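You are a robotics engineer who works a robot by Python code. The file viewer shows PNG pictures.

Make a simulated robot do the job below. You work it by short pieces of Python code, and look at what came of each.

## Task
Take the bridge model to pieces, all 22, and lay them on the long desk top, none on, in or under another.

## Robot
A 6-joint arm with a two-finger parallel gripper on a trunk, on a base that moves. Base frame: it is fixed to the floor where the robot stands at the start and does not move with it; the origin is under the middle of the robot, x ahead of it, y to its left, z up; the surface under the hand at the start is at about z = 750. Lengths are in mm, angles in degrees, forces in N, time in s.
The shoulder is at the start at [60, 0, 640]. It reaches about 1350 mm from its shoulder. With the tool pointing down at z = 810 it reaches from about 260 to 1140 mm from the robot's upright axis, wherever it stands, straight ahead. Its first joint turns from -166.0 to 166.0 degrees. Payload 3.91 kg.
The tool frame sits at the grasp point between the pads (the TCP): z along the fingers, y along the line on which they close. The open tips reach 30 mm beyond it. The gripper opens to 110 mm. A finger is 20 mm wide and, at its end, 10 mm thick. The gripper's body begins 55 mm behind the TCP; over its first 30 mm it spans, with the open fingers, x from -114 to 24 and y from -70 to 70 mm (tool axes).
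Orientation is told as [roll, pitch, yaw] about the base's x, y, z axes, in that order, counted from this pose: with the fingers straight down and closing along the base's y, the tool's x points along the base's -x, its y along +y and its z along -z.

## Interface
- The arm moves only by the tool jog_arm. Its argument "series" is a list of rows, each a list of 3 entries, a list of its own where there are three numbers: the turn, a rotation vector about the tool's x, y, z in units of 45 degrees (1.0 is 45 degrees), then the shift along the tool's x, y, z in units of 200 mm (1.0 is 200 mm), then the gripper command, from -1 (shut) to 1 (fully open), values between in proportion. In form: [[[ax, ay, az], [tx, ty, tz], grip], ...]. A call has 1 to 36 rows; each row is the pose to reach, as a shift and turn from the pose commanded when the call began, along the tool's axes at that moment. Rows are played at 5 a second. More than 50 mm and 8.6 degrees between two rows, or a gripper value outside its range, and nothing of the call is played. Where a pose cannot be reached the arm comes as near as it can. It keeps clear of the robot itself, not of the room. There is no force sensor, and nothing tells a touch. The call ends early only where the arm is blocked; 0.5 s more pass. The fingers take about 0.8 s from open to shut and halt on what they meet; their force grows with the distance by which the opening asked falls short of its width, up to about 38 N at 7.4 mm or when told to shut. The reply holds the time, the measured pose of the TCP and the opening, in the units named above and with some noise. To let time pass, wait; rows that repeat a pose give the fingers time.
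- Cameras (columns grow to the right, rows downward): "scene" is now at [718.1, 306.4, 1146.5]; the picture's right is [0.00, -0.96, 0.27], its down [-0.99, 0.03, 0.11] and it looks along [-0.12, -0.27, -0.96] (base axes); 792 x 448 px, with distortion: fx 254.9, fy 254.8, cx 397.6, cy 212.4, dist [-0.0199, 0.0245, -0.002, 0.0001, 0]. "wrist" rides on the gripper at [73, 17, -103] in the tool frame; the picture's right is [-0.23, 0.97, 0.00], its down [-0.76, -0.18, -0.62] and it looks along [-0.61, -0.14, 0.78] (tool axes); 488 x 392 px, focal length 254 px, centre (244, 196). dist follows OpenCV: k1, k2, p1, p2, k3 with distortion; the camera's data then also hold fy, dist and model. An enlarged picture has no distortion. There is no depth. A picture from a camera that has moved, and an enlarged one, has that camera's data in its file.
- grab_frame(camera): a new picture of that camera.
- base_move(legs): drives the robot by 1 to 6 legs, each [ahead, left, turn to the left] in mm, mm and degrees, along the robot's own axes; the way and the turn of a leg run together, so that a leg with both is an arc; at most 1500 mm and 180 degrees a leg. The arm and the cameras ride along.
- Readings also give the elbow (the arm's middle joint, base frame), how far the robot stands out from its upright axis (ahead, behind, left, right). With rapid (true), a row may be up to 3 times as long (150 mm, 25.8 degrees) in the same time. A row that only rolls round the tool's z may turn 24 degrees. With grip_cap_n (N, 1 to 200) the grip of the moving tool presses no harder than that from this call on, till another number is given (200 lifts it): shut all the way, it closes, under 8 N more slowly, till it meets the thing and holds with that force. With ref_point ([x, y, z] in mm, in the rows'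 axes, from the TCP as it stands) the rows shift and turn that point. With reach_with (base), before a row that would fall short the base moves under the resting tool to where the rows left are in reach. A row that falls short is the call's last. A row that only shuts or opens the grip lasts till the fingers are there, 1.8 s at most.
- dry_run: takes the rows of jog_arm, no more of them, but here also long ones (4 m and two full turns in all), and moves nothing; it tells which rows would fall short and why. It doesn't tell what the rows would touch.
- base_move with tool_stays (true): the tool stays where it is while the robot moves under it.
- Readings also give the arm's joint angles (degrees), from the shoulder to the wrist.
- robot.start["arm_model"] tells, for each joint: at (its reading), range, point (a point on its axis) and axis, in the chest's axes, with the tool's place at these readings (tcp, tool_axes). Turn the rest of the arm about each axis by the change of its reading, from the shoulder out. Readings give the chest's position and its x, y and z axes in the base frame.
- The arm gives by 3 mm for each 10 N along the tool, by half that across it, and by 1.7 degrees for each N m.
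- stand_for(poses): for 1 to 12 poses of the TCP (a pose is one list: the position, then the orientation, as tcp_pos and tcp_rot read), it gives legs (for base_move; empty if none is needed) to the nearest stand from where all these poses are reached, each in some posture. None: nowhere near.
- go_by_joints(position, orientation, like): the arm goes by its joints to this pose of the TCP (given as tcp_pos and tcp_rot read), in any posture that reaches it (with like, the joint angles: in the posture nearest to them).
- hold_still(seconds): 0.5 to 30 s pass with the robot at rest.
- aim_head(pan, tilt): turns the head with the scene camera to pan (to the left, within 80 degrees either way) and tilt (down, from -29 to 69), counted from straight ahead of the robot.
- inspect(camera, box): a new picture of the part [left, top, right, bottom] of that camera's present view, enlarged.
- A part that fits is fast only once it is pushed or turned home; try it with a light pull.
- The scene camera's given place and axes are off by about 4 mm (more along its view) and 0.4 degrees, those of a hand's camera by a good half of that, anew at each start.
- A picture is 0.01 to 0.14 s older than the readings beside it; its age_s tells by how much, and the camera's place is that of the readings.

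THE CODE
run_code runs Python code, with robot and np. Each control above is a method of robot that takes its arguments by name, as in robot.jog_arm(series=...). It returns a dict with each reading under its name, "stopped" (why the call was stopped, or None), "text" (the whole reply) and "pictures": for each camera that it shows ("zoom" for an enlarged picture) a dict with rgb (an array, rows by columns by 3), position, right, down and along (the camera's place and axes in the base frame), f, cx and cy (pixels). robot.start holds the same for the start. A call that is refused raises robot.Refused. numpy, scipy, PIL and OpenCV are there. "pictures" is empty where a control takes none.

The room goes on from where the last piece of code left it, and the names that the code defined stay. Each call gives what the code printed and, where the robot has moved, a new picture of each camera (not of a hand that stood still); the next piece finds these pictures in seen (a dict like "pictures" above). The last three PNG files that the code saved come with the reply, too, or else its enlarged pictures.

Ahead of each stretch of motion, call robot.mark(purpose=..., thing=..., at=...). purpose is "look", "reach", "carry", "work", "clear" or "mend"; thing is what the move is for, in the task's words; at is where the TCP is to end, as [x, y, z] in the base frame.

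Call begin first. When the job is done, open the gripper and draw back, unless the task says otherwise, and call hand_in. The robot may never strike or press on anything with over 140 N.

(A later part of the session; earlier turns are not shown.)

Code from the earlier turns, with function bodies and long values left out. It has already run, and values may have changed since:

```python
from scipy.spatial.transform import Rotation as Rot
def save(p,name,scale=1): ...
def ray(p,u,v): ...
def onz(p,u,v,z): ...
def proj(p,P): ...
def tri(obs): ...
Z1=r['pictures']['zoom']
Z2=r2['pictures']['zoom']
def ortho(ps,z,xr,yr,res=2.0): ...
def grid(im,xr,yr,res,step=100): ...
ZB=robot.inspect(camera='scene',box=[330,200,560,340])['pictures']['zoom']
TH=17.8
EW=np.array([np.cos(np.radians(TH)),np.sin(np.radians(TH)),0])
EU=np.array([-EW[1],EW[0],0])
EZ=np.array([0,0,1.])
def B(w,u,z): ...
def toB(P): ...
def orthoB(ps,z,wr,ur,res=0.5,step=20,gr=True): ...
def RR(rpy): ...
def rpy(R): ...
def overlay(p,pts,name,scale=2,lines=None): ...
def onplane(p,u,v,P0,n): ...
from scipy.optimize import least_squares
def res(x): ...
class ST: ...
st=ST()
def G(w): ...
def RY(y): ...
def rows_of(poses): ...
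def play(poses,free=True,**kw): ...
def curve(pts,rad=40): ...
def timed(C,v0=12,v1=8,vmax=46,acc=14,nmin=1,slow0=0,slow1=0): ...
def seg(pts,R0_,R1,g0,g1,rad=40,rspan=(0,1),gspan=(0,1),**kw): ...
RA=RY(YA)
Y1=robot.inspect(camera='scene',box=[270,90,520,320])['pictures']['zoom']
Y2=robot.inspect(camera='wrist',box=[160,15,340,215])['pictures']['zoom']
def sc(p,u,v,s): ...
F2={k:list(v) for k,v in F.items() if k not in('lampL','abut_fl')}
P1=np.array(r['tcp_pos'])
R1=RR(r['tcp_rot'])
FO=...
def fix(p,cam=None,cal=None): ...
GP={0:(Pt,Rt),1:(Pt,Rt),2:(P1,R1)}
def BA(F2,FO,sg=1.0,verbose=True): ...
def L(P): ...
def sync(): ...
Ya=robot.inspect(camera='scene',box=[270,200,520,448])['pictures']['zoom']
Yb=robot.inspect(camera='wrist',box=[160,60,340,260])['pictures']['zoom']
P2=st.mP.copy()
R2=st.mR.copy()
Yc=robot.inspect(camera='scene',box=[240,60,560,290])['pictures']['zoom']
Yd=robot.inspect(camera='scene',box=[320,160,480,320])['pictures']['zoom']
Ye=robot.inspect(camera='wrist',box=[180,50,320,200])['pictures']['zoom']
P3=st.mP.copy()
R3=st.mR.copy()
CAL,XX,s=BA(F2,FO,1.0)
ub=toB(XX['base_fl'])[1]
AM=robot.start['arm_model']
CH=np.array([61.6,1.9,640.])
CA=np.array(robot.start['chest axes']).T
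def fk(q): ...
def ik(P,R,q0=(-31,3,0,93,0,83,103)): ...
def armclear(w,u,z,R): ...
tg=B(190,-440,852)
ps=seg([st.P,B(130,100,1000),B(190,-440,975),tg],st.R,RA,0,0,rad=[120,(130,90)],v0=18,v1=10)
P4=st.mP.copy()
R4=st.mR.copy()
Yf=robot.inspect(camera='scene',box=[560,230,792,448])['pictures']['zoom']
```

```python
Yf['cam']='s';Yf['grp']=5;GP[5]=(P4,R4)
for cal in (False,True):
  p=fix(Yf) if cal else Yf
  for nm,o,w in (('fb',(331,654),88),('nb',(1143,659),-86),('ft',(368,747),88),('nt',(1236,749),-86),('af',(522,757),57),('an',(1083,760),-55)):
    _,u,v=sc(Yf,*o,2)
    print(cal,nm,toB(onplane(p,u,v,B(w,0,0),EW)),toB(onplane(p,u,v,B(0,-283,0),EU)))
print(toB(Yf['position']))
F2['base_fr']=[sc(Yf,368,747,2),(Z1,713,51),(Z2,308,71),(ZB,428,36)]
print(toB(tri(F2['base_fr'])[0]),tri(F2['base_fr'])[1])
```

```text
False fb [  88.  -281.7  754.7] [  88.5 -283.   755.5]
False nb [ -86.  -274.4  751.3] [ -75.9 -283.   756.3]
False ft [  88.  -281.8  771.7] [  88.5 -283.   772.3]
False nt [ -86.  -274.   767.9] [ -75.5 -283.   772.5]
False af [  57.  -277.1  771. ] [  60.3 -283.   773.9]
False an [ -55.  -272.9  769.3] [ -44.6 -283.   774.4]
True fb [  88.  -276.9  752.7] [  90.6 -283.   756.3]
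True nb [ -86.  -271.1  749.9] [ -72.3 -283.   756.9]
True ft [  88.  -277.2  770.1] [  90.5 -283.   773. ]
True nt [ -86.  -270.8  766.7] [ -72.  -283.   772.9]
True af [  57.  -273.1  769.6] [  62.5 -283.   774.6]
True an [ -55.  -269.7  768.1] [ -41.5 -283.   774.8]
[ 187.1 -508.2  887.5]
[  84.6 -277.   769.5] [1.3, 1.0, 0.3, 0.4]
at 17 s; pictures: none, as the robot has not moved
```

```python
def BA(F2,FO,sg=1.0,verbose=True,tzs=5):
    keys=list(F2);X0=np.array([tri(F2[k])[0] for k in keys]);ng=len(GP)
    def res(x):
        cal={'s':x[:6],'w':x[6:12]};a,b,tz=x[12:15];Gx=x[15:15+6*ng].reshape(-1,6);X=x[15+6*ng:].reshape(-1,3);out=[];cache={}
        def fx(p):
            if id(p) not in cache:
                q=fix(p,cal=cal);g=Gx[p['grp']];Rg=Rot.from_rotvec(g[3:],degrees=True).as_matrix();c=GP[p['grp']][0]
                q['position']=c+g[:3]+Rg@(q['position']-c)
                for k in('right','down','along'): q[k]=Rg@q[k]
                cache[id(p)]=q
            return cache[id(p)]
        for k,Xk in zip(keys,X):
            for p,u,v in F2[k]: out+=list((proj(fx(p),Xk)[0]-[u,v])/0.7)
        for p,u,v,P,R,g,sx,sy in FO:
            if p['grp']<2: continue
            out+=list((proj(fix(p,cal=cal),P+R@np.array([sx*a,sy*(g/2+b),tz])+R@x[15+6*ng-0:15+6*ng-0].sum()*0 if False else P+R@np.array([sx*a,sy*(g/2+b),tz]))[0]-[u,v])/3)
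        out+=list(x[:3]/4)+list(x[3:6]/.4)+list(x[6:9]/2.5)+list(x[9:12]/.25)+[(a-9.8)/1,(b-.5)/1,(tz-30)/tzs]
        out+=list((Gx/[sg,sg,sg,.1,.1,.1]).ravel())
        return out
    s=least_squares(res,np.r_[np.zeros(12),9.5,.5,30,np.zeros(6*ng),X0.ravel()])
    with np.printoptions(precision=2):
        print('s',s.x[:6],'w',s.x[6:12],'finger',s.x[12:15],'rms',np.sqrt(np.mean(s.fun**2)),'max',np.abs(s.fun).max());print(s.x[15:15+6*ng].reshape(-1,6))
    X=dict(zip(keys,s.x[15+6*ng:].reshape(-1,3)))
    if verbose:
        for k in keys: print(k,toB(X[k]))
    return {'s':s.x[:6],'w':s.x[6:12]},X,s
CAL,XX,s=BA(F2,FO,0.7)
i=0
for k in F2:
    n=2*len(F2[k]);print(k,s.fun[i:i+n]*.7);i+=n
print(s.fun[i:i+14]*3)
```

```text
s [-0.08  3.11 -2.24  0.08 -0.29  0.13] w [ 2.38  2.22 -1.8  -0.15 -0.16  0.15] finger [ 9.48  0.7  25.76] rms 0.8356269501015406 max 2.8481772583979494
[[ 0.42  0.04  0.23  0.09  0.01  0.15]
 [ 0.44 -0.27  0.24  0.04 -0.03  0.03]
 [-0.07  0.39 -0.23 -0.07 -0.05 -0.02]
 [-0.08  0.09 -0.18  0.04 -0.03  0.01]
 [ 0.31  0.38 -0.49  0.01  0.02  0.06]
 [-1.02 -0.62  0.43  0.    0.05  0.08]]
farL_h1 [ 49.6 218.1 891.8]
farL_h2 [ 49.3 118.4 892.5]
nearL_h1 [-46.5 218.6 892.5]
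nearL_h2 [-46.6 118.9 891.8]
deck_fl [ 31.5 213.3 874.4]
deck_nl [-28.5 213.5 874.6]
deck_fr [ 31.5 123.6 875.3]
deck_nr [-28.5 123.6 874.4]
nearM_h1 [-46.6  77.3 892.5]
nearM_h2 [-46.3 -63.1 892.6]
nearR_h1 [ -46.1 -103.4  892.2]
farR_h2 [  49.  -198.9  896. ]
base_fl [ 86.8 284.7 771.8]
road_fo [ 43.7 282.  876. ]
road_no [-39.9 282.4 875.8]
road_fi [ 43.5 240.1 876.3]
road_ni [-40.3 240.7 876. ]
lamptop [  1.7 264.  960.8]
peg [  1.8 263.8 883.7]
base_fr [  84.1 -271.5  770.5]
farL_h1 [-0.6  0.6  0.1 -0.2  0.6 -0.9 -1.  -0.4 -0.3  0.2 -0.3 -0.3 -0.3 -0.3 -1.1  0.7  1.  -0.3]
farL_h2 [-0.3  0.4 -0.3 -0.3 -0.9  0.3]
nearL_h1 [-0.1  0.1 -0.2 -0.3 -0.9  0.4  0.1 -0.   0.1  0.1 -0.3  0.2]
nearL_h2 [-0.6  0.5  0.4 -0.2  0.1  0.1]
deck_fl [-0.1 -0.5 -0.4 -0.3 -0.5 -0.1 -0.7  0.5 -0.   0.1 -0.2  0.  -1.5  1.   0.6 -0.9]
deck_nl [-0.9  0.3  0.2  1.  -0.3 -0.5 -0.9  0.4 -0.1 -0.2 -0.1 -0.4 -1.  -0.5]
deck_fr [-0.5  0.1  0.2 -0.   0.1 -0.1 -0.3  0.4]
deck_nr [-0.6  0.2  0.3 -0.   0.3 -0.  -0.5  0.2]
nearM_h1 [-0.1 -0.  -0.1  0.1]
nearM_h2 [-0.2 -0.4  0.5  0.2  0.5 -0.4]
nearR_h1 [-0.5 -0.3 -1.   0.1 -1.8  1.6]
farR_h2 [-0.4 -0.   0.5  0.1  0.2  0.1]
base_fl [-0.3  0.3  0.5  0.2  1.3 -0.5  0.5  0.5]
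road_fo [ 0.3  0.2 -0.4  0.2  1.5  0.9 -0.4 -1.3 -0.3 -0.8 -0.   0.1 -1.8  1.2  1.   0.3  1.2 -0.1]
road_no [-0.1 -0.2  0.2  0.2 -0.7 -0.2 -1.1  0.3 -1.7  0.2  1.1  0.   1.9 -0.7]
road_fi [ 0.2  0.1 -0.5  0.9 -0.2  0.3 -1.   0.3 -0.9 -1.7  0.8 -0.2  0.9  0.5]
road_ni [ 0.3 -0.1  0.6 -0.6  0.   0.6 -0.7  0.2  2.  -0.   1.3 -0.6]
lamptop [-0.3  0.2 -0.2 -0.5 -0.8  0.1]
peg [ 1.3  0.2  1.8 -0.2]
base_fr [ 0.5 -0.  -0.7 -0.5  0.1 -0.  -0.1 -0.4]
[-1.1  0.4  0.4  0.8 -0.5 -1.5  0.6 -0.3  1.3  0.8  0.5 -0.9 -0.9  1.4]
at 17 s; pictures: none, as the robot has not moved
```

```python
p=fix(Yf)
T_=onplane(p,*sc(Yf,368,747,2)[1:],B(0,-271.5,0),EU);Bo=onplane(p,*sc(Yf,331,654,2)[1:],B(0,-271.5,0),EU)
print(toB(T_),toB(Bo),toB(onplane(p,*sc(Yf,1236,749,2)[1:],B(0,-271.5,0),EU)),toB(onplane(p,*sc(Yf,1143,659,2)[1:],B(0,-271.5,0),EU)))
ZD=Bo[2]+0.4;print('desk',ZD)
zt=945.9-(876.0-ZD)
d=zt-st.mP[2]-0.5
tg=st.P+[0,0,d]
ps=seg([st.P,tg],st.R,st.R,0,0,v0=10,v1=3,vmax=14,acc=4)
r=play(ps,free=False)
Yh=robot.inspect(camera='scene',box=[340,190,460,300])['pictures']['zoom']
Yi=robot.inspect(camera='wrist',box=[200,90,285,175])['pictures']['zoom']
```

```text
[  85.9 -271.5  770.2] [  86.  -271.5  752.6] [ -84.1 -271.5  770.1] [ -84.5 -271.5  753.3]
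desk 753.0217114365624
t 18.1 B [ 189.1 -440.7  824.5] err [-0.9 -0.7  1. ] rot [0.0, 0.1, -72.2] grip 12.9 stopped None n 4
at 18 s; pictures: scene, wrist, 041_zoom.png, 042_zoom.png
```

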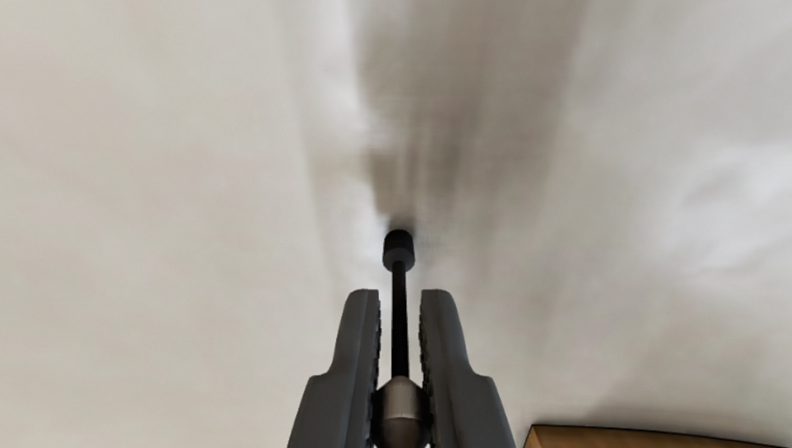

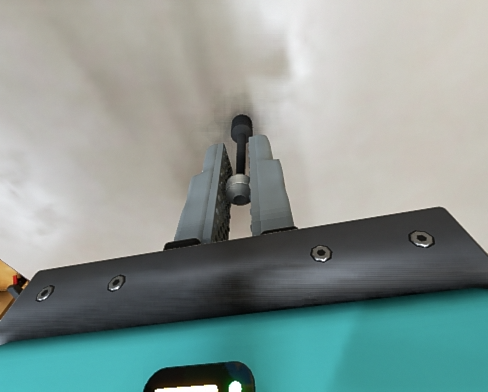

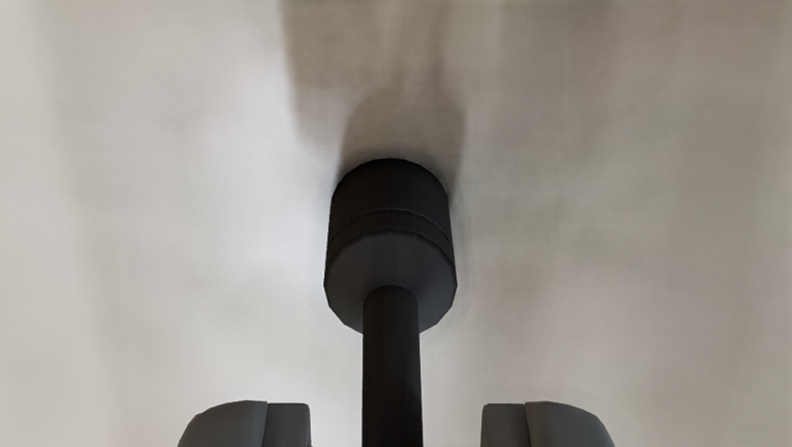

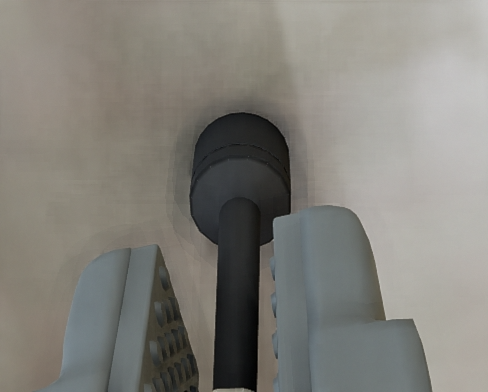

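```python
robot.mark(purpose='carry',thing='left lamp of the bridge model',at=L(st.mP+[0,0,-1.8]))
p0=st.P+[0,0,-2.0]
r=play([(p0,st.R,0),(p0,st.R,0)],free=False)
robot.mark(purpose='clear',thing='left lamp of the bridge model',at=L(p0+[0,0,70]))
ps=[(p0,st.R,14),(p0,st.R,34)]
r=play(ps,free=False)
Yh=robot.inspect(camera='scene',box=[300,190,500,448])['pictures']['zoom']
```

```text
t 18.6 B [ 189.5 -440.7  824.4] err [-0.5 -0.7  2.9] rot [0.0, 0.1, -72.2] grip 12.9 stopped None n 2
t 19.4 B [ 189.1 -440.1  820.3] err [-0.9 -0.1 -1.2] rot [-0.1, 0.1, -72.2] grip 33.9 stopped None n 2
at 19 s; pictures: scene, wrist, 046_zoom.png
```

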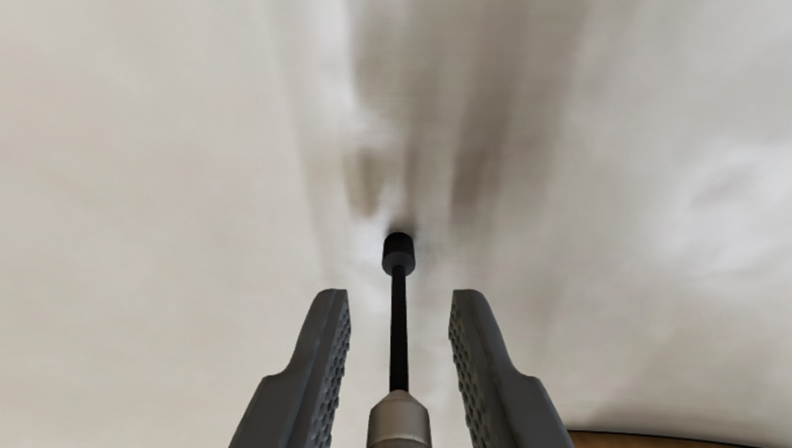

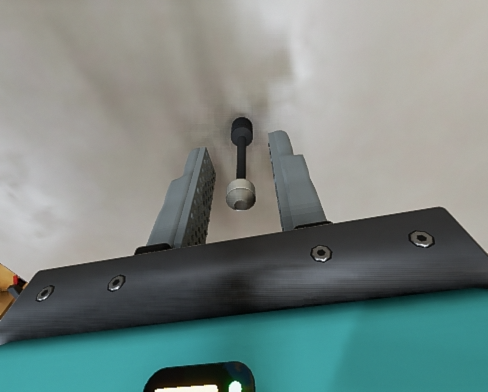

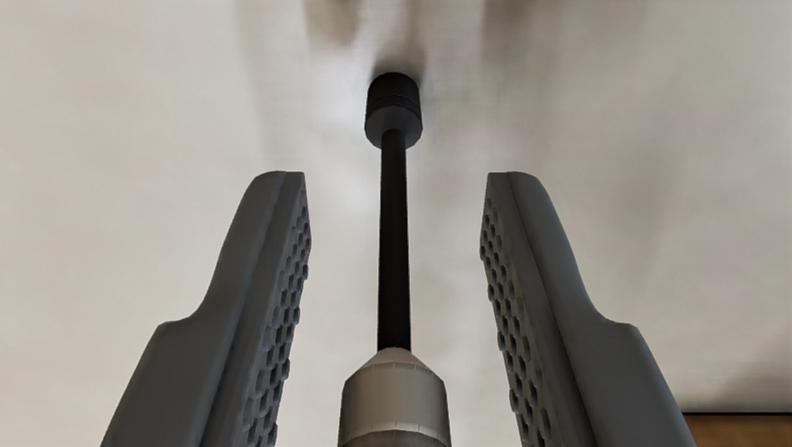

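```python
ZD=754.7
sync()
tg=B(1.5,-250,1002)
robot.mark(purpose='reach',thing='right lamp of the bridge model',at=L(tg))
b=toB(st.P)
ps=seg([st.P,B(b[0],b[1],985),B(1.5,-250,1030),tg],st.R,RA,34,34,rad=[(95,110),(70,25)],v0=14,v1=10)
r=play(ps,free=False)
P5=st.mP.copy();R5=st.mR.copy()
Ya=robot.inspect(camera='scene',box=[270,180,530,448])['pictures']['zoom']
Yb=robot.inspect(camera='wrist',box=[150,0,350,200])['pictures']['zoom']
save(Ya,'a.png',2);save(Yb,'b.png',2.5)
```

```text
t 22.1 B [   3.  -250.  1000.8] err [ 1.5  0.  -1.2] rot [-0.1, 0.1, -72.2] grip 33.9 stopped None n 11
at 22 s; pictures: scene, wrist, a.png, b.png
```

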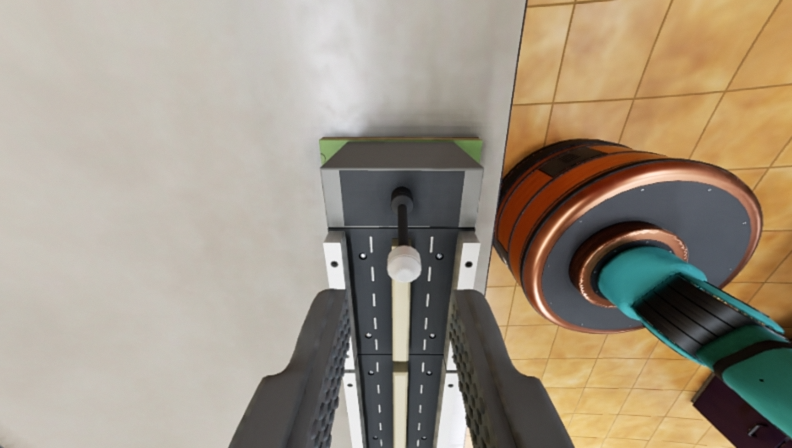

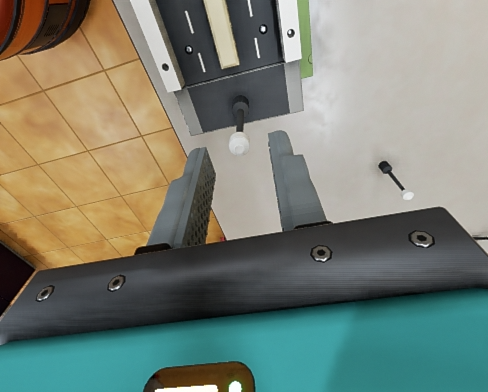

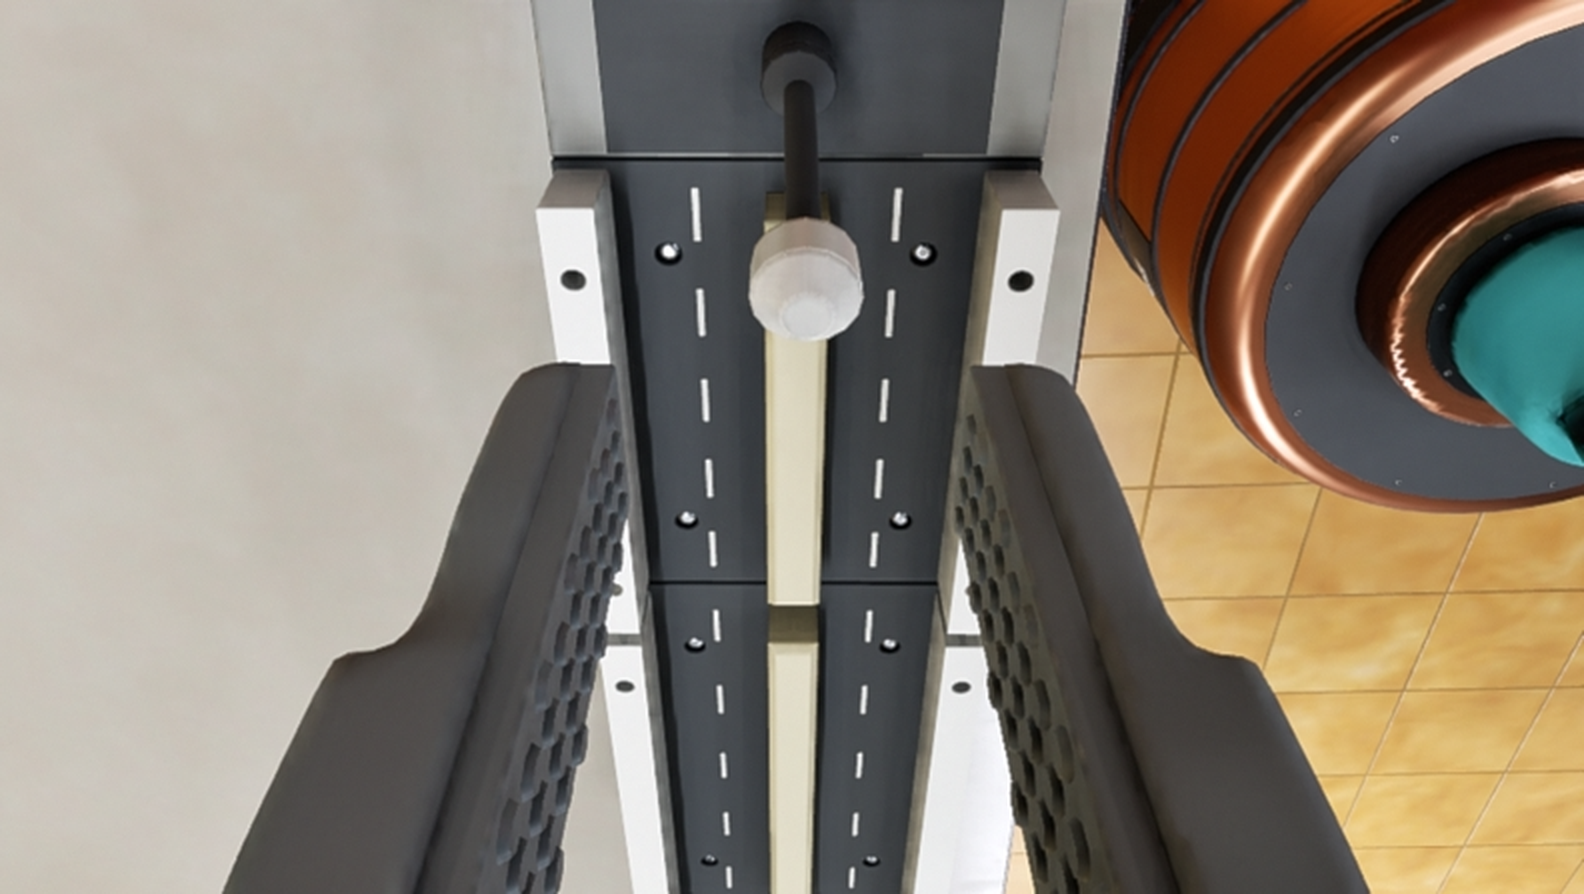

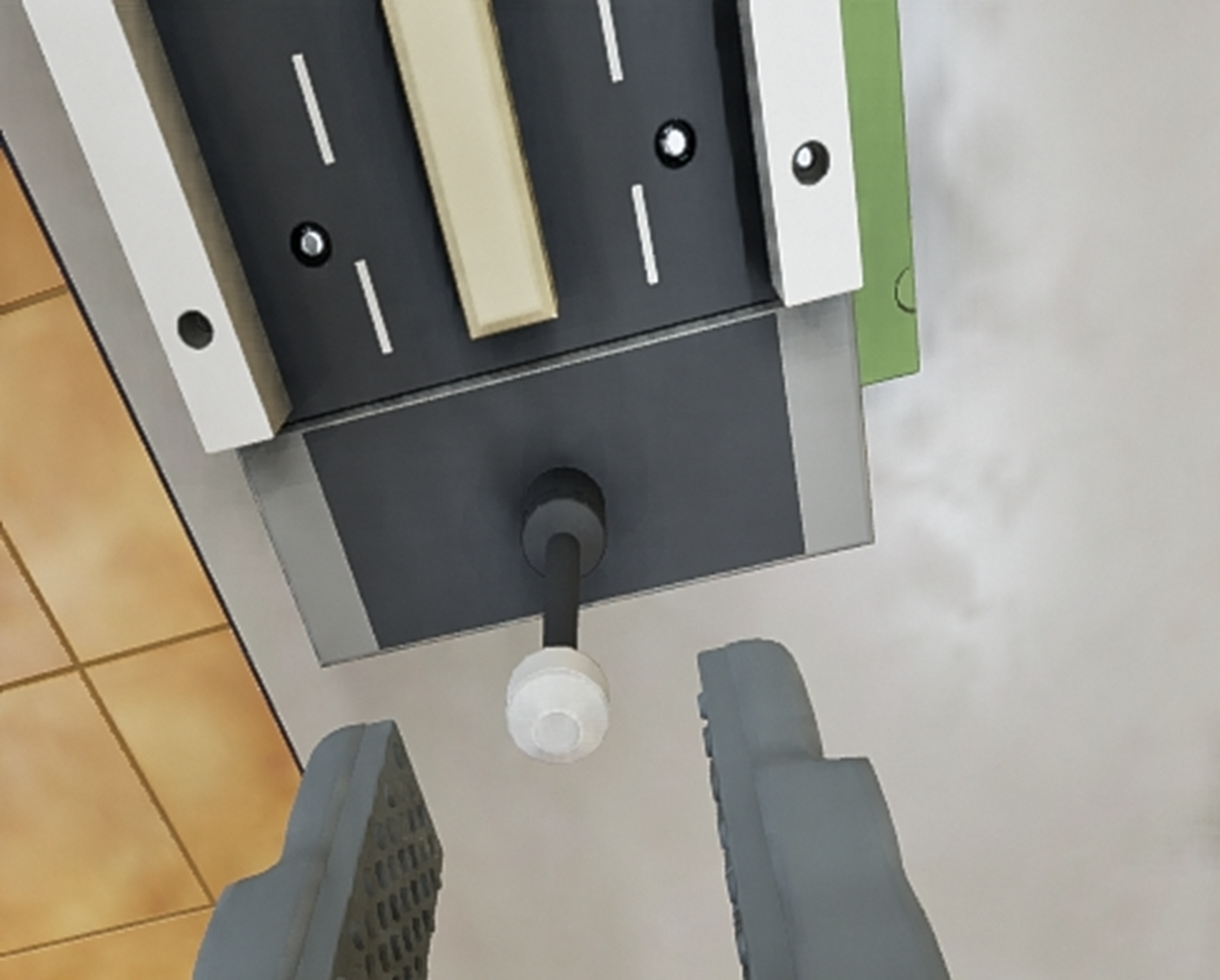

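```python
Ya['cam']='s';Yb['cam']='w';Ya['grp']=Yb['grp']=6;GP[6]=(P5,R5)
F2['farR_h2']+=[sc(Ya,573,280,2),sc(Yb,811,162,2.5)]
F2['nearR_h2']=[sc(Ya,1021,281,2),sc(Yb,195,329,2.5),(Z2,444,254),(ZB,573,258)]
F2['nearM_h2']+=[sc(Ya,962,687,2)]
F2['farM_h2']=[sc(Ya,625,686,2),(Z1,668,121),(ZB,351,166)]
F2['deckR_f']=[sc(Ya,668,253,2),sc(Yb,675,143,2.5)]
F2['deckR_n']=[sc(Ya,923,253,2),sc(Yb,311,244,2.5)]
F2['lampR']=[sc(Ya,807,315,2),sc(Yb,556,732,2.5)]
F2['base_fr']+=[sc(Yb,919,371,2.5)]
F2['roadR_fi']=[sc(Ya,604,154,2),sc(Yb,776,314,2.5)]
F2['roadR_ni']=[sc(Ya,988,154,2),sc(Yb,303,434,2.5)]
CAL,XX,s=BA(F2,FO,0.7)
def T2(*obs):
    X,e=tri([(fix(p),u,v) for p,u,v in obs]);return toB(X),e
print(T2(*F2['lampR']),toB(st.mP))
```

```text
s [-0.37  2.67 -2.33  0.01 -0.09  0.11] w [ 3.48  2.15 -1.89 -0.15 -0.46  0.19] finger [ 9.52  0.8  26.13] rms 0.9547759074636133 max 3.862803599399334
[[ 0.58  0.21  0.4   0.11  0.01  0.12]
 [ 0.53 -0.15  0.64  0.04 -0.02  0.09]
 [ 0.04  0.34 -0.22 -0.13 -0.07 -0.04]
 [-0.09 -0.06 -0.35  0.03 -0.04 -0.02]
 [ 0.42  0.22 -0.54 -0.    0.02  0.03]
 [-1.2  -1.02  0.05 -0.03  0.04  0.11]
 [-0.29  0.47  0.02  0.05 -0.03  0.14]]
farL_h1 [ 49.6 217.7 891.3]
farL_h2 [ 49.1 117.6 891.7]
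nearL_h1 [-46.9 218.2 891.8]
nearL_h2 [-47.3 118.  891. ]
deck_fl [ 31.4 212.9 873.9]
deck_nl [-28.9 213.1 873.9]
deck_fr [ 31.2 122.8 874.6]
deck_nr [-29.1 122.7 873.7]
nearM_h1 [-47.5  76.  891.5]
nearM_h2 [-47.2 -64.9 892.4]
nearR_h1 [ -47.7 -107.1  890.7]
farR_h2 [  48.1 -206.6  892.6]
base_fl [ 86.8 284.1 770.9]
road_fo [ 43.8 281.8 875.4]
road_no [-40.2 282.3 875.2]
road_fi [ 43.4 239.8 875.7]
road_ni [-40.6 240.5 875.3]
lamptop [  1.8 263.9 960.4]
peg [  1.7 263.6 883.1]
base_fr [  83.8 -273.6  771.1]
nearR_h2 [ -47.9 -206.1  892.5]
farM_h2 [ 48.7 -65.1 892.5]
deckR_f [  30.1 -201.6  875.4]
deckR_n [ -29.9 -201.2  874.9]
lampR [   0.2 -252.   960.7]
roadR_fi [  42.2 -228.9  877.1]
roadR_ni [ -41.9 -228.4  876.2]
(array([   0.2, -252.5,  960.7]), [0.6, 0.6]) [   3.  -250.  1000.8]
at 22 s; pictures: none, as the robot has not moved
```

```python
def wc(u): return 0.77+0.003*(u-6)
RA=RY(TH-0.17-90);RB=RY(TH-0.17)
def grasp(thing,gp,R,g_open,cap,via=None,**kw):
    robot.mark(purpose='reach',thing=thing,at=L(gp))
    pts=[st.P]+(via if via is not None else [gp+[0,0,min(35,(st.P[2]-gp[2])*.6)]])+[gp]
    k=dict(rad=15,v0=12,v1=7,vmax=28);k.update(kw)
    ps=seg(pts,st.R,R,st.g,g_open,gspan=(0,.5),rspan=(0,.6),**k)+[(gp,R,0)]
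    return play(ps,free=False,grip_cap_n=cap)
def carry(thing,tg,R,zc,lift=22,via=None,rad=None):
    """straight up by lift (slowly), over at height zc, straight down on tg"""
    robot.mark(purpose='carry',thing=thing,at=L(tg))
    a=st.P.copy();a[2]=zc;b=tg.copy();b[2]=zc
    pts=[st.P,a]+(via or [])+[b,tg]
    rd=rad or [(zc-st.P[2]-lift,70)]+[80]*len(via or [])+[(70,min(80,zc-tg[2]-30))]
    ps=seg(pts,st.R,R,0,0,rad=rd,v0=7,v1=4,slow0=8,slow1=2,acc=14,rspan=(.2,.8))
    return play(ps,free=False)
sync()
gp=B(0.3,-252.3,946)
r=grasp('right lamp of the bridge model',gp,RA,30,20)
assert 11<r['grip_width']<15
zg=st.mP[2]
tg=B(100,-440,0);tg[2]=st.P[2]-121.3-0.3
r=carry('right lamp of the bridge model',tg,RA,990,lift=20)
print('expected contact',zg-121.3)
Yh=robot.inspect(camera='scene',box=[300,190,500,448])['pictures']['zoom']
```

```text
t 24.4 B [   0.  -252.1  948. ] err [-0.3  0.2  2. ] rot [0.1, 0.0, -72.1] grip 13.1 stopped None n 4
t 27.5 B [  96.9 -441.   828.1] err [-3.1 -1.   3.7] rot [0.1, 0.0, -72.2] grip 13.1 stopped None n 13
expected contact 826.7
at 27 s; pictures: scene, wrist, 054_zoom.png
```

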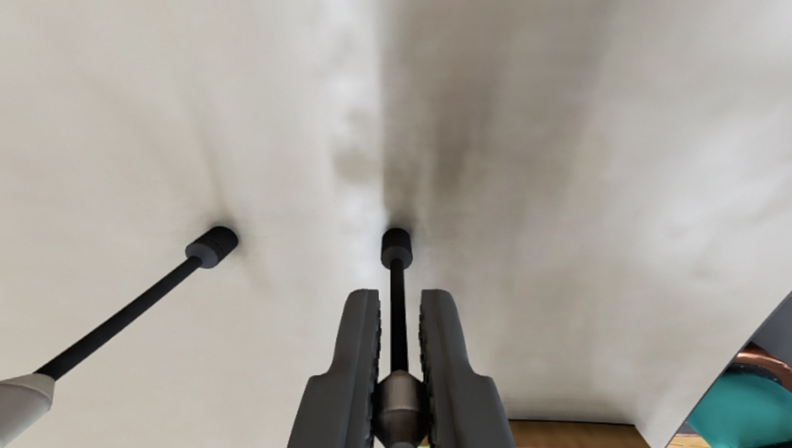

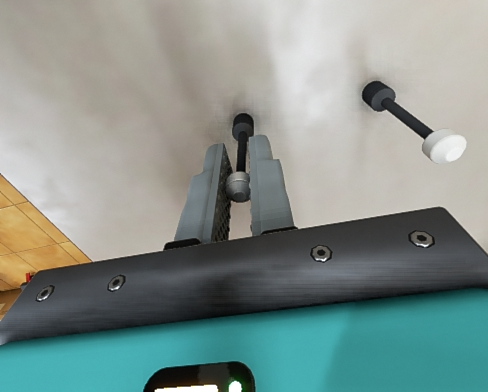

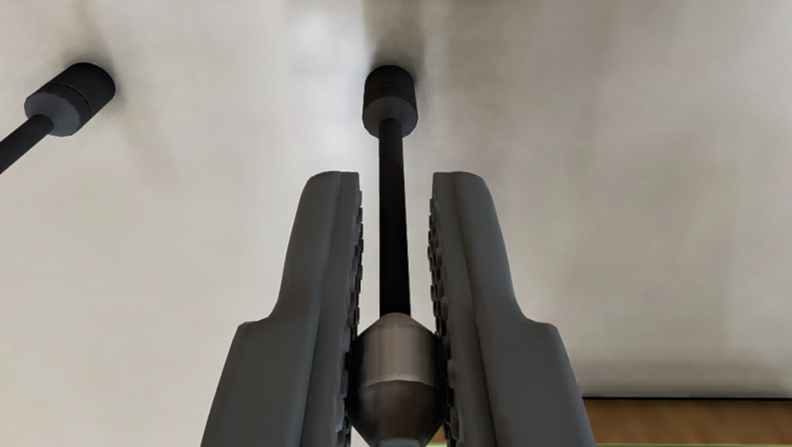

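```python
st.P=st.P+(-0.7*EW+2.2*EZ)
ZD=755.3
def release_reach(thing,nxt,tg,R,g_rel,g_next,zc,rise=35,via=None,relax=1.0,down=None,**kw):
    """open in place, rise, cross at zc and come down to tg"""
    p0=st.P+[0,0,relax]
    robot.mark(purpose='clear',thing=thing,at=L(p0+[0,0,rise]))
    r=play([(p0,st.R,g_rel)],free=False)
    robot.mark(purpose='reach',thing=nxt,at=L(tg))
    a=st.P.copy();a[2]=zc;b=tg.copy();b[2]=zc
    pts=[st.P,a]+(via or [])+[b,tg]
    rd=[(min(zc-st.P[2]-rise,110),110)]+[80]*len(via or [])+[(70,down if down is not None else max(5,zc-tg[2]-12))]
    k=dict(v0=14,v1=8,rspan=(.2,.85),gspan=(.3,.8));k.update(kw)
    ps=seg(pts,st.R,R,g_rel,g_next,rad=rd,**k)
    return ps
tg=B(48.3,-156.5,938)
ps=release_reach('right lamp of the bridge model','far rail of the right span',tg,RA,34,28,975,rise=55,relax=2)
r=play(ps,free=False)
Ya=robot.inspect(camera='scene',box=[290,60,510,400])['pictures']['zoom']
Yb=robot.inspect(camera='wrist',box=[150,0,350,240])['pictures']['zoom']
def show(ps,pts,name='v.png',scale=1.5):
    ims=[overlay(fix(p,c),pts,None,scale) for p,c in ps]
    h=max(i.shape[0] for i in ims)
    save(np.hstack([np.pad(i,((0,h-i.shape[0]),(0,0),(0,0))) for i in ims]),name)
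def box(w0,w1,u0,u1,z,n=8): return [B(w+wc(u),u,z) for w in (w0,w1) for u in np.linspace(u0,u1,n)]
show([(Ya,'s'),(Yb,'w')],box(42,54,-224,-89,892.3))
```

```text
t 28.1 B [  97.7 -441.1  829.4] err [-1.6 -1.1  0.8] rot [0.1, 0.1, -72.2] grip 33.8 stopped None n 1
t 31.5 B [  47.6 -153.9  933.9] err [-0.7  2.6 -4.1] rot [0.2, -0.2, -72.2] grip 28.1 stopped None n 12
at 32 s; pictures: scene, wrist, v.png
```

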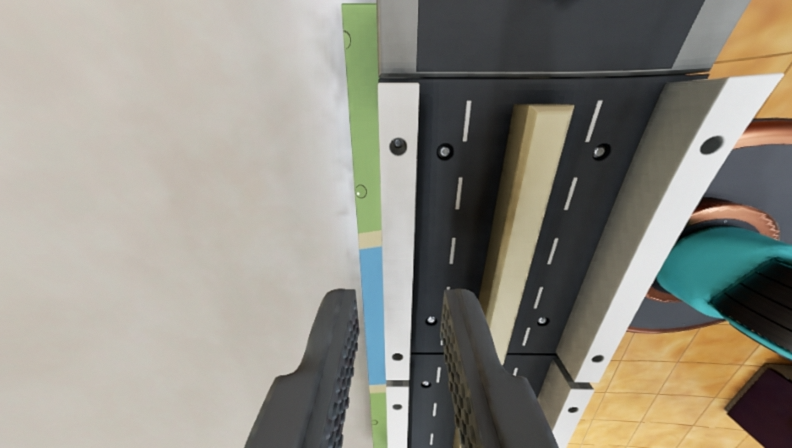

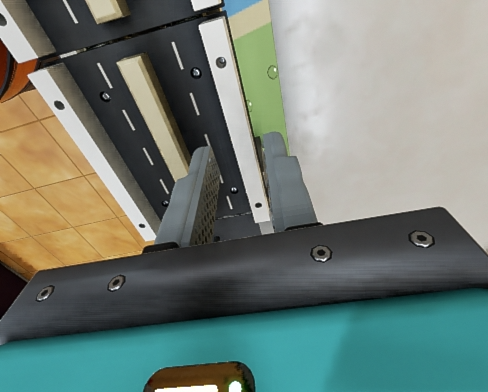

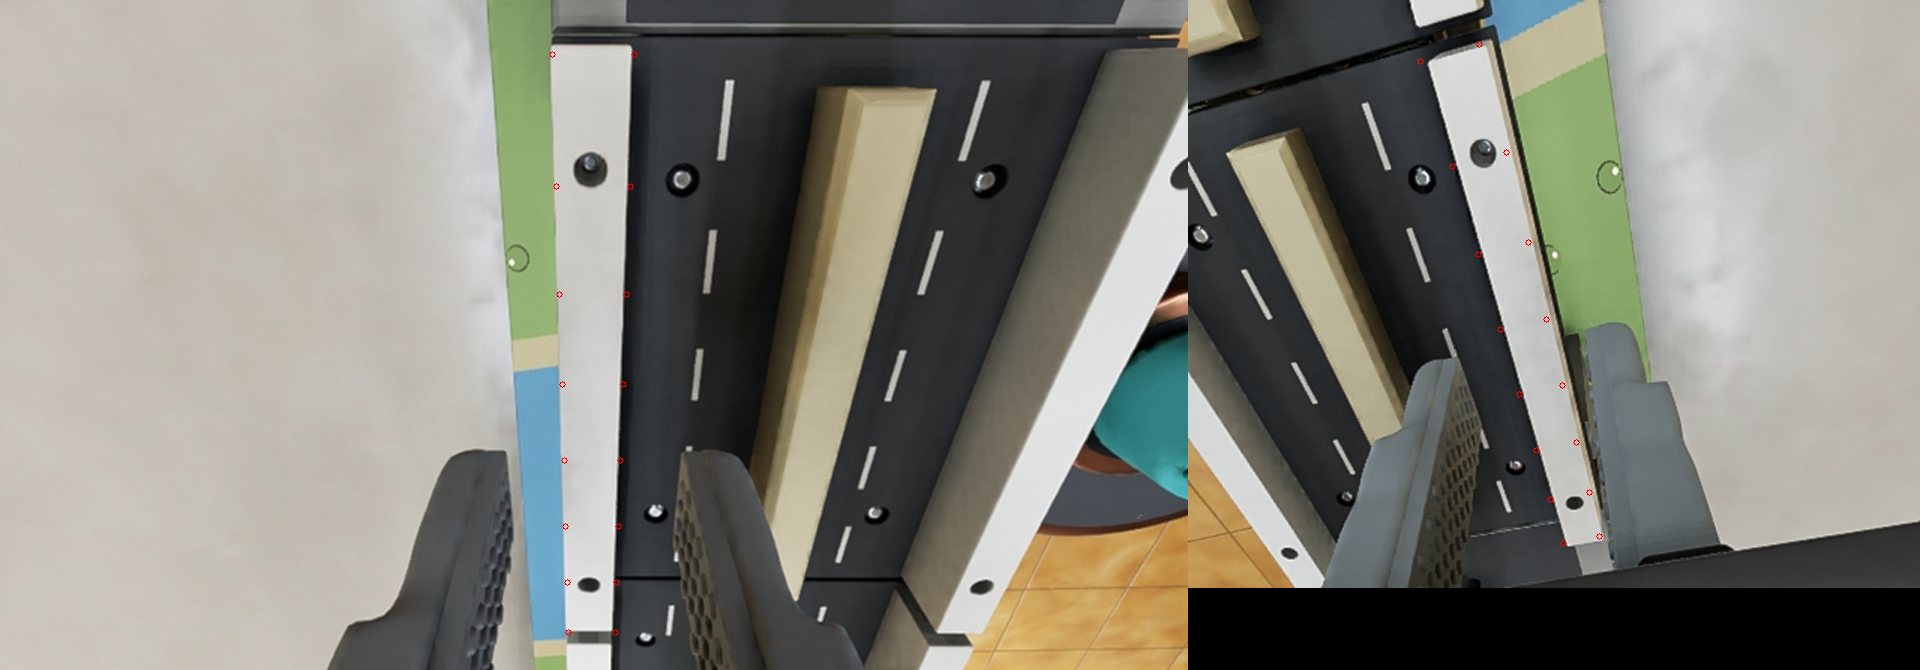

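```python
Ya['cam']='s';Yb['cam']='w';Ya['grp']=Yb['grp']=7;GP[7]=(st.mP.copy(),st.mR.copy())
def sw(u,v): return sc(Yb,u-1188,v,1.5)
F2['farR_h2']+=[sc(Ya,590,169,1.5),sw(1574,503)]
F2['farR_h1']=[sc(Ya,589,584,1.5),sw(1483,153)]
F2['nearR_h1']=[sc(Ya,982,587,1.5),(Z1,725,218),(ZB,460,332)]
F2['nearR_h2']+=[sw(1289,553)]
F2['deckR_f']+=[sc(Ya,682,180,1.5),sw(1515,467)]
F2['deckR_n']+=[sc(Ya,989,181,1.5),sw(1346,498)]
F2['deckR_f1']=[sc(Ya,656,513,1.5),sw(1422,179)]
F2['deckR_n1']=[sc(Ya,877,515,1.5),sw(1200,237)]
def camin(p,P,R):
    M=np.stack([p['right'],p['down'],p['along']],1);return R.T@(p['position']-P),R.T@M
NOM={}
for c in 'sw':
    ps_={p['grp']:p for k in F2 for p,_,_ in F2[k] if p['cam']==c and p['grp']>=2}
    a=[camin(p,*GP[g]) for g,p in ps_.items()]
    NOM[c]=(np.mean([x[0] for x in a],0),Rot.from_matrix([x[1] for x in a]).mean().as_matrix());print(c,NOM[c][0],np.std([x[0] for x in a],0))
def mk(p,pos,M):
    q=dict(p);q['position']=pos;q['right'],q['down'],q['along']=M.T;return q
def rv(v): return Rot.from_rotvec(v,degrees=True).as_matrix()
def BA2():
    keys=list(F2);X0=np.array([XX[k] if k in XX else tri(F2[k])[0] for k in keys]);ng=len(GP)
    def unpack(x):
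        ct={c:(NOM[c][0]+x[i:i+3],NOM[c][1]@rv(x[i+3:i+6])) for c,i in(('s',0),('w',6))}
        Gx=x[15:15+6*ng].reshape(-1,6)
        return ct,{g:(GP[g][0]+Gx[g,:3],rv(Gx[g,3:])@GP[g][1]) for g in GP},Gx
    def res(x):
        ct,gp_,Gx=unpack(x);a,b,tz=x[12:15];H=x[15+6*ng:27+6*ng].reshape(2,6);X=x[27+6*ng:].reshape(-1,3);out=[];cache={}
        def fx(p):
            if id(p) not in cache:
                g=p['grp'];c=p['cam']
                if c=='s' and g<2:
                    M=np.stack([p['right'],p['down'],p['along']],1);cache[id(p)]=mk(p,p['position']+H[g,:3],M@rv(H[g,3:]))
                else:
                    P,R=gp_[g if g>=2 else 0];cache[id(p)]=mk(p,P+R@ct[c][0],R@ct[c][1])
            return cache[id(p)]
        for k,Xk in zip(keys,X):
            for p,u,v in F2[k]: out+=list((proj(fx(p),Xk)[0]-[u,v])/0.6)
        for p,u,v,P,R,g,sx,sy in FO:
            out+=list((proj(mk(p,*ct[p['cam']]),np.array([sx*a,sy*(g/2+b),tz]))[0]-[u,v])/2.5)
        out+=list(x[:3]/4)+list(x[3:6]/.4)+list(x[6:9]/2.5)+list(x[9:12]/.25)+[(a-9.8)/1,(b-.5)/1,(tz-30)/4]
        out+=list((Gx/[1,1,1,.15,.15,.15]).ravel())+list((H/[3,3,3,.4,.4,.4]).ravel())
        return out
    s=least_squares(res,np.r_[np.zeros(12),9.5,.5,27,np.zeros(6*ng+12),X0.ravel()])
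    ct,gp_,Gx=unpack(s.x)
    with np.printoptions(precision=2):
        print('s',s.x[:6],'w',s.x[6:12],'finger',s.x[12:15],'rms',np.sqrt(np.mean(s.fun**2)),'max',np.abs(s.fun).max());print(Gx)
    X=dict(zip(keys,s.x[27+6*ng:].reshape(-1,3)))
    for k in keys: print(k,toB(X[k]))
    return ct,X,gp_
CT,XX,GPf=BA2()
print(toB(GPf[7][0]),rpy(GPf[7][1]))
```

```text
s [-69.2   0.  -37.1] [0.7 0.5 0.5]
w [  73.3   17.  -101.9] [0.6 0.8 0.5]
s [ 0.53  0.5  -0.6   0.03 -0.14 -0.07] w [-2.02  2.04  0.25 -0.13 -0.08  0.14] finger [ 9.49  0.8  28.25] rms 0.514666150873653 max 3.4977047045089193
[[-1.17 -0.77  0.72 -0.02  0.06 -0.07]
 [ 0.    0.   -0.   -0.    0.   -0.  ]
 [ 0.32 -0.5  -0.68 -0.1  -0.1  -0.02]
 [ 0.1   0.28  0.31  0.03  0.06  0.04]
 [ 0.65  0.56  0.15  0.03 -0.05 -0.07]
 [-0.39 -0.35 -0.01 -0.01  0.01  0.04]
 [-0.01  0.37  0.06  0.01  0.05 -0.04]
 [ 0.79  0.11 -0.44 -0.04 -0.    0.06]]
farL_h1 [ 49.9 216.9 889.1]
farL_h2 [ 49.7 116.9 889.4]
nearL_h1 [-46.3 217.2 889.2]
nearL_h2 [-46.5 117.2 889. ]
deck_fl [ 31.8 212.  871.8]
deck_nl [-28.2 212.2 871.7]
deck_fr [ 31.9 122.1 872.2]
deck_nr [-28.3 122.  871.5]
nearM_h1 [-46.5  75.3 889.4]
nearM_h2 [-46.4 -66.2 889.6]
nearR_h1 [ -46.4 -107.7  889.2]
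farR_h2 [  49.3 -207.9  889.5]
base_fl [ 86.9 283.3 768.8]
road_fo [ 43.9 280.8 873.1]
road_no [-39.9 281.1 873. ]
road_fi [ 43.6 238.9 873.6]
road_ni [-40.2 239.3 872.9]
lamptop [  1.8 262.8 958. ]
peg [  1.9 262.6 880.7]
base_fr [  85.1 -274.4  768.5]
nearR_h2 [ -46.8 -207.6  889.6]
farM_h2 [ 49.5 -66.3 889.4]
deckR_f [  31.3 -202.8  872.3]
deckR_n [ -28.8 -202.6  872.1]
lampR [   1.1 -253.4  957.7]
roadR_fi [  43.3 -230.   873.7]
roadR_ni [ -40.8 -229.8  873.4]
farR_h1 [  49.5 -107.8  889.2]
deckR_f1 [  31.5 -112.9  872. ]
deckR_n1 [ -28.3 -112.8  872.2]
[  48.4 -154.1  933.5] [  0.2  -0.2 -72.1]
at 32 s; pictures: none, as the robot has not moved
```

```python
def wc(u): return 1.5
UC=4.7;RA=RY(TH-90);RB=RY(TH)
def tc(p,c,P=None,R=None):
    P=st.mP if P is None else P;R=st.mR if R is None else R
    q=mk(p,P+R@CT[c][0],R@CT[c][1]);return q
def zoom(c,box): return tc(robot.inspect(camera={'s':'scene','w':'wrist'}[c],box=box)['pictures']['zoom'],c)
def show(ps,pts,name='v.png',scale=1.5):
    ims=[overlay(p,pts,None,scale) for p in ps]
    h=max(i.shape[0] for i in ims)
    save(np.hstack([np.pad(i,((0,h-i.shape[0]),(0,0),(0,0))) for i in ims]),name)
st.P=GPf[7][0].copy();st.R=RR([0.15,-0.15,-72.15])
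gp=B(49.4,-157,906)
r=grasp('far rail of the right span',gp,RA,28,25)
Ya=zoom('s',[290,60,510,400]);Yb=zoom('w',[150,0,350,240])
show([Ya,Yb],box(42,54,-225,-90,889.3))
```

```text
t 33.5 B [  48.1 -160.9  908.6] err [-1.3 -3.9  2.6] rot [0.1, -0.1, -72.2] grip 11.1 stopped None n 3
at 34 s; pictures: scene, wrist, v.png
```

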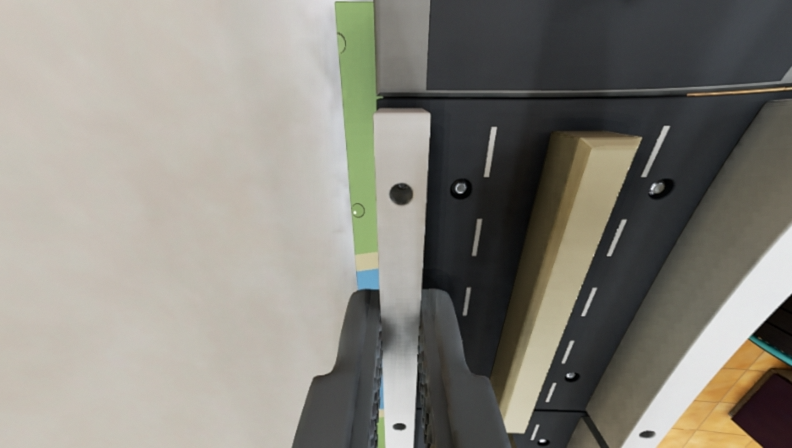

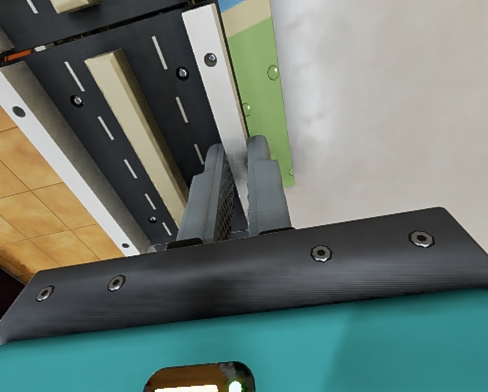

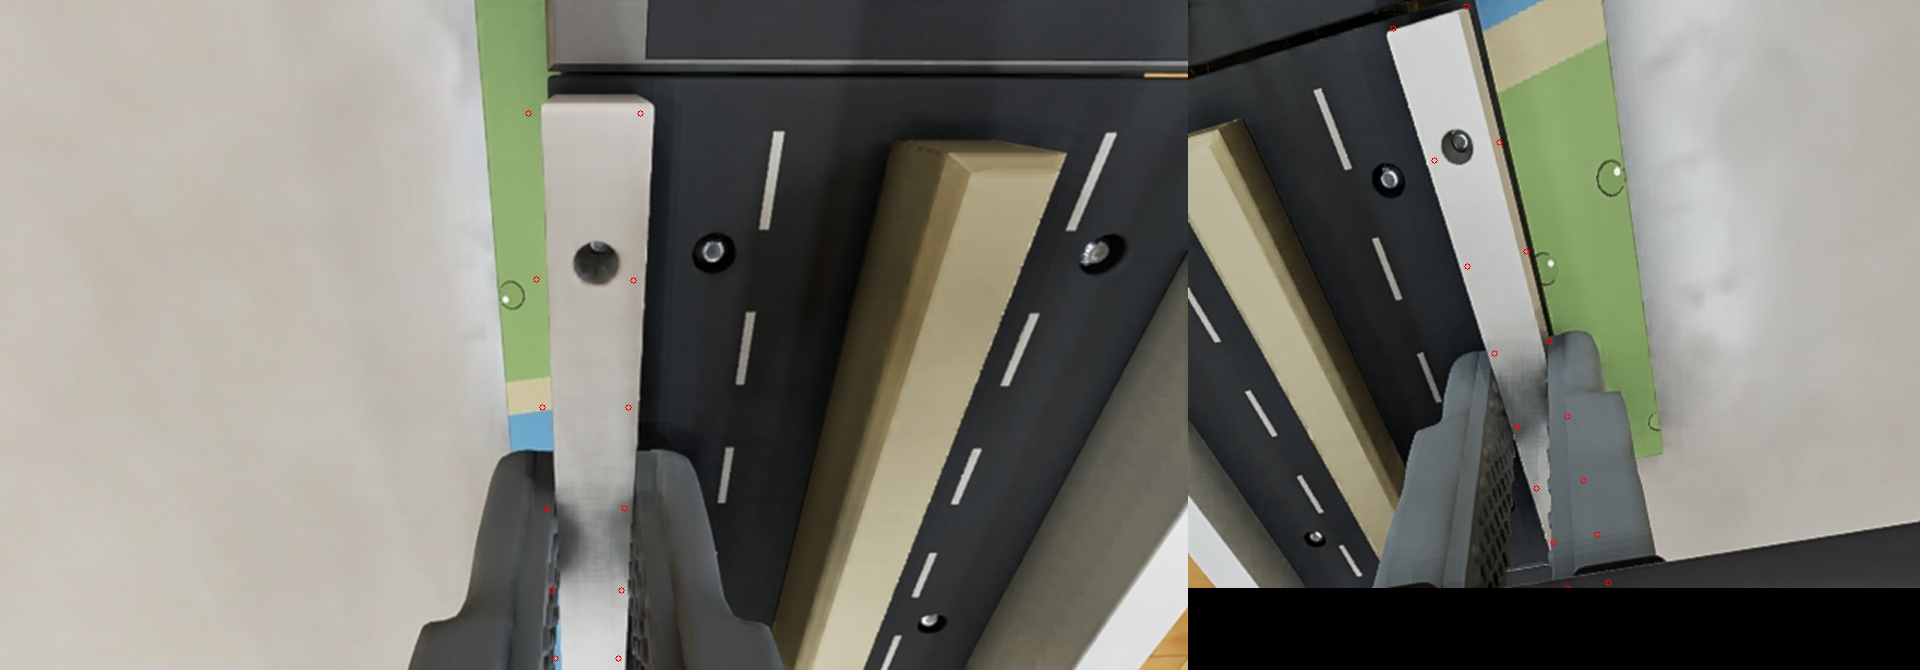

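```python
st.P=st.P+(-1.0*EW-2.2*EU+2.3*EZ)
zg=st.mP[2]
up=st.P+[0,0,24]
robot.mark(purpose='work',thing='far rail of the right span',at=L(up))
ps=seg([st.P,up],st.R,st.R,0,0,v0=5,v1=10,vmax=12,acc=3)
r=play(ps,free=False)
Ya=zoom('s',[290,60,510,400]);Yb=zoom('w',[150,0,350,240])
show([Ya,Yb],[XX[k] for k in('deckR_f','deckR_n','deckR_f1','deckR_n1','nearR_h1','nearR_h2')])
```

```text
t 34.8 B [  50.7 -160.1  932.4] err [ 2.3 -0.9  0.1] rot [-0.1, -0.1, -72.2] grip 11.1 stopped None n 3
at 35 s; pictures: scene, wrist, v.png
```

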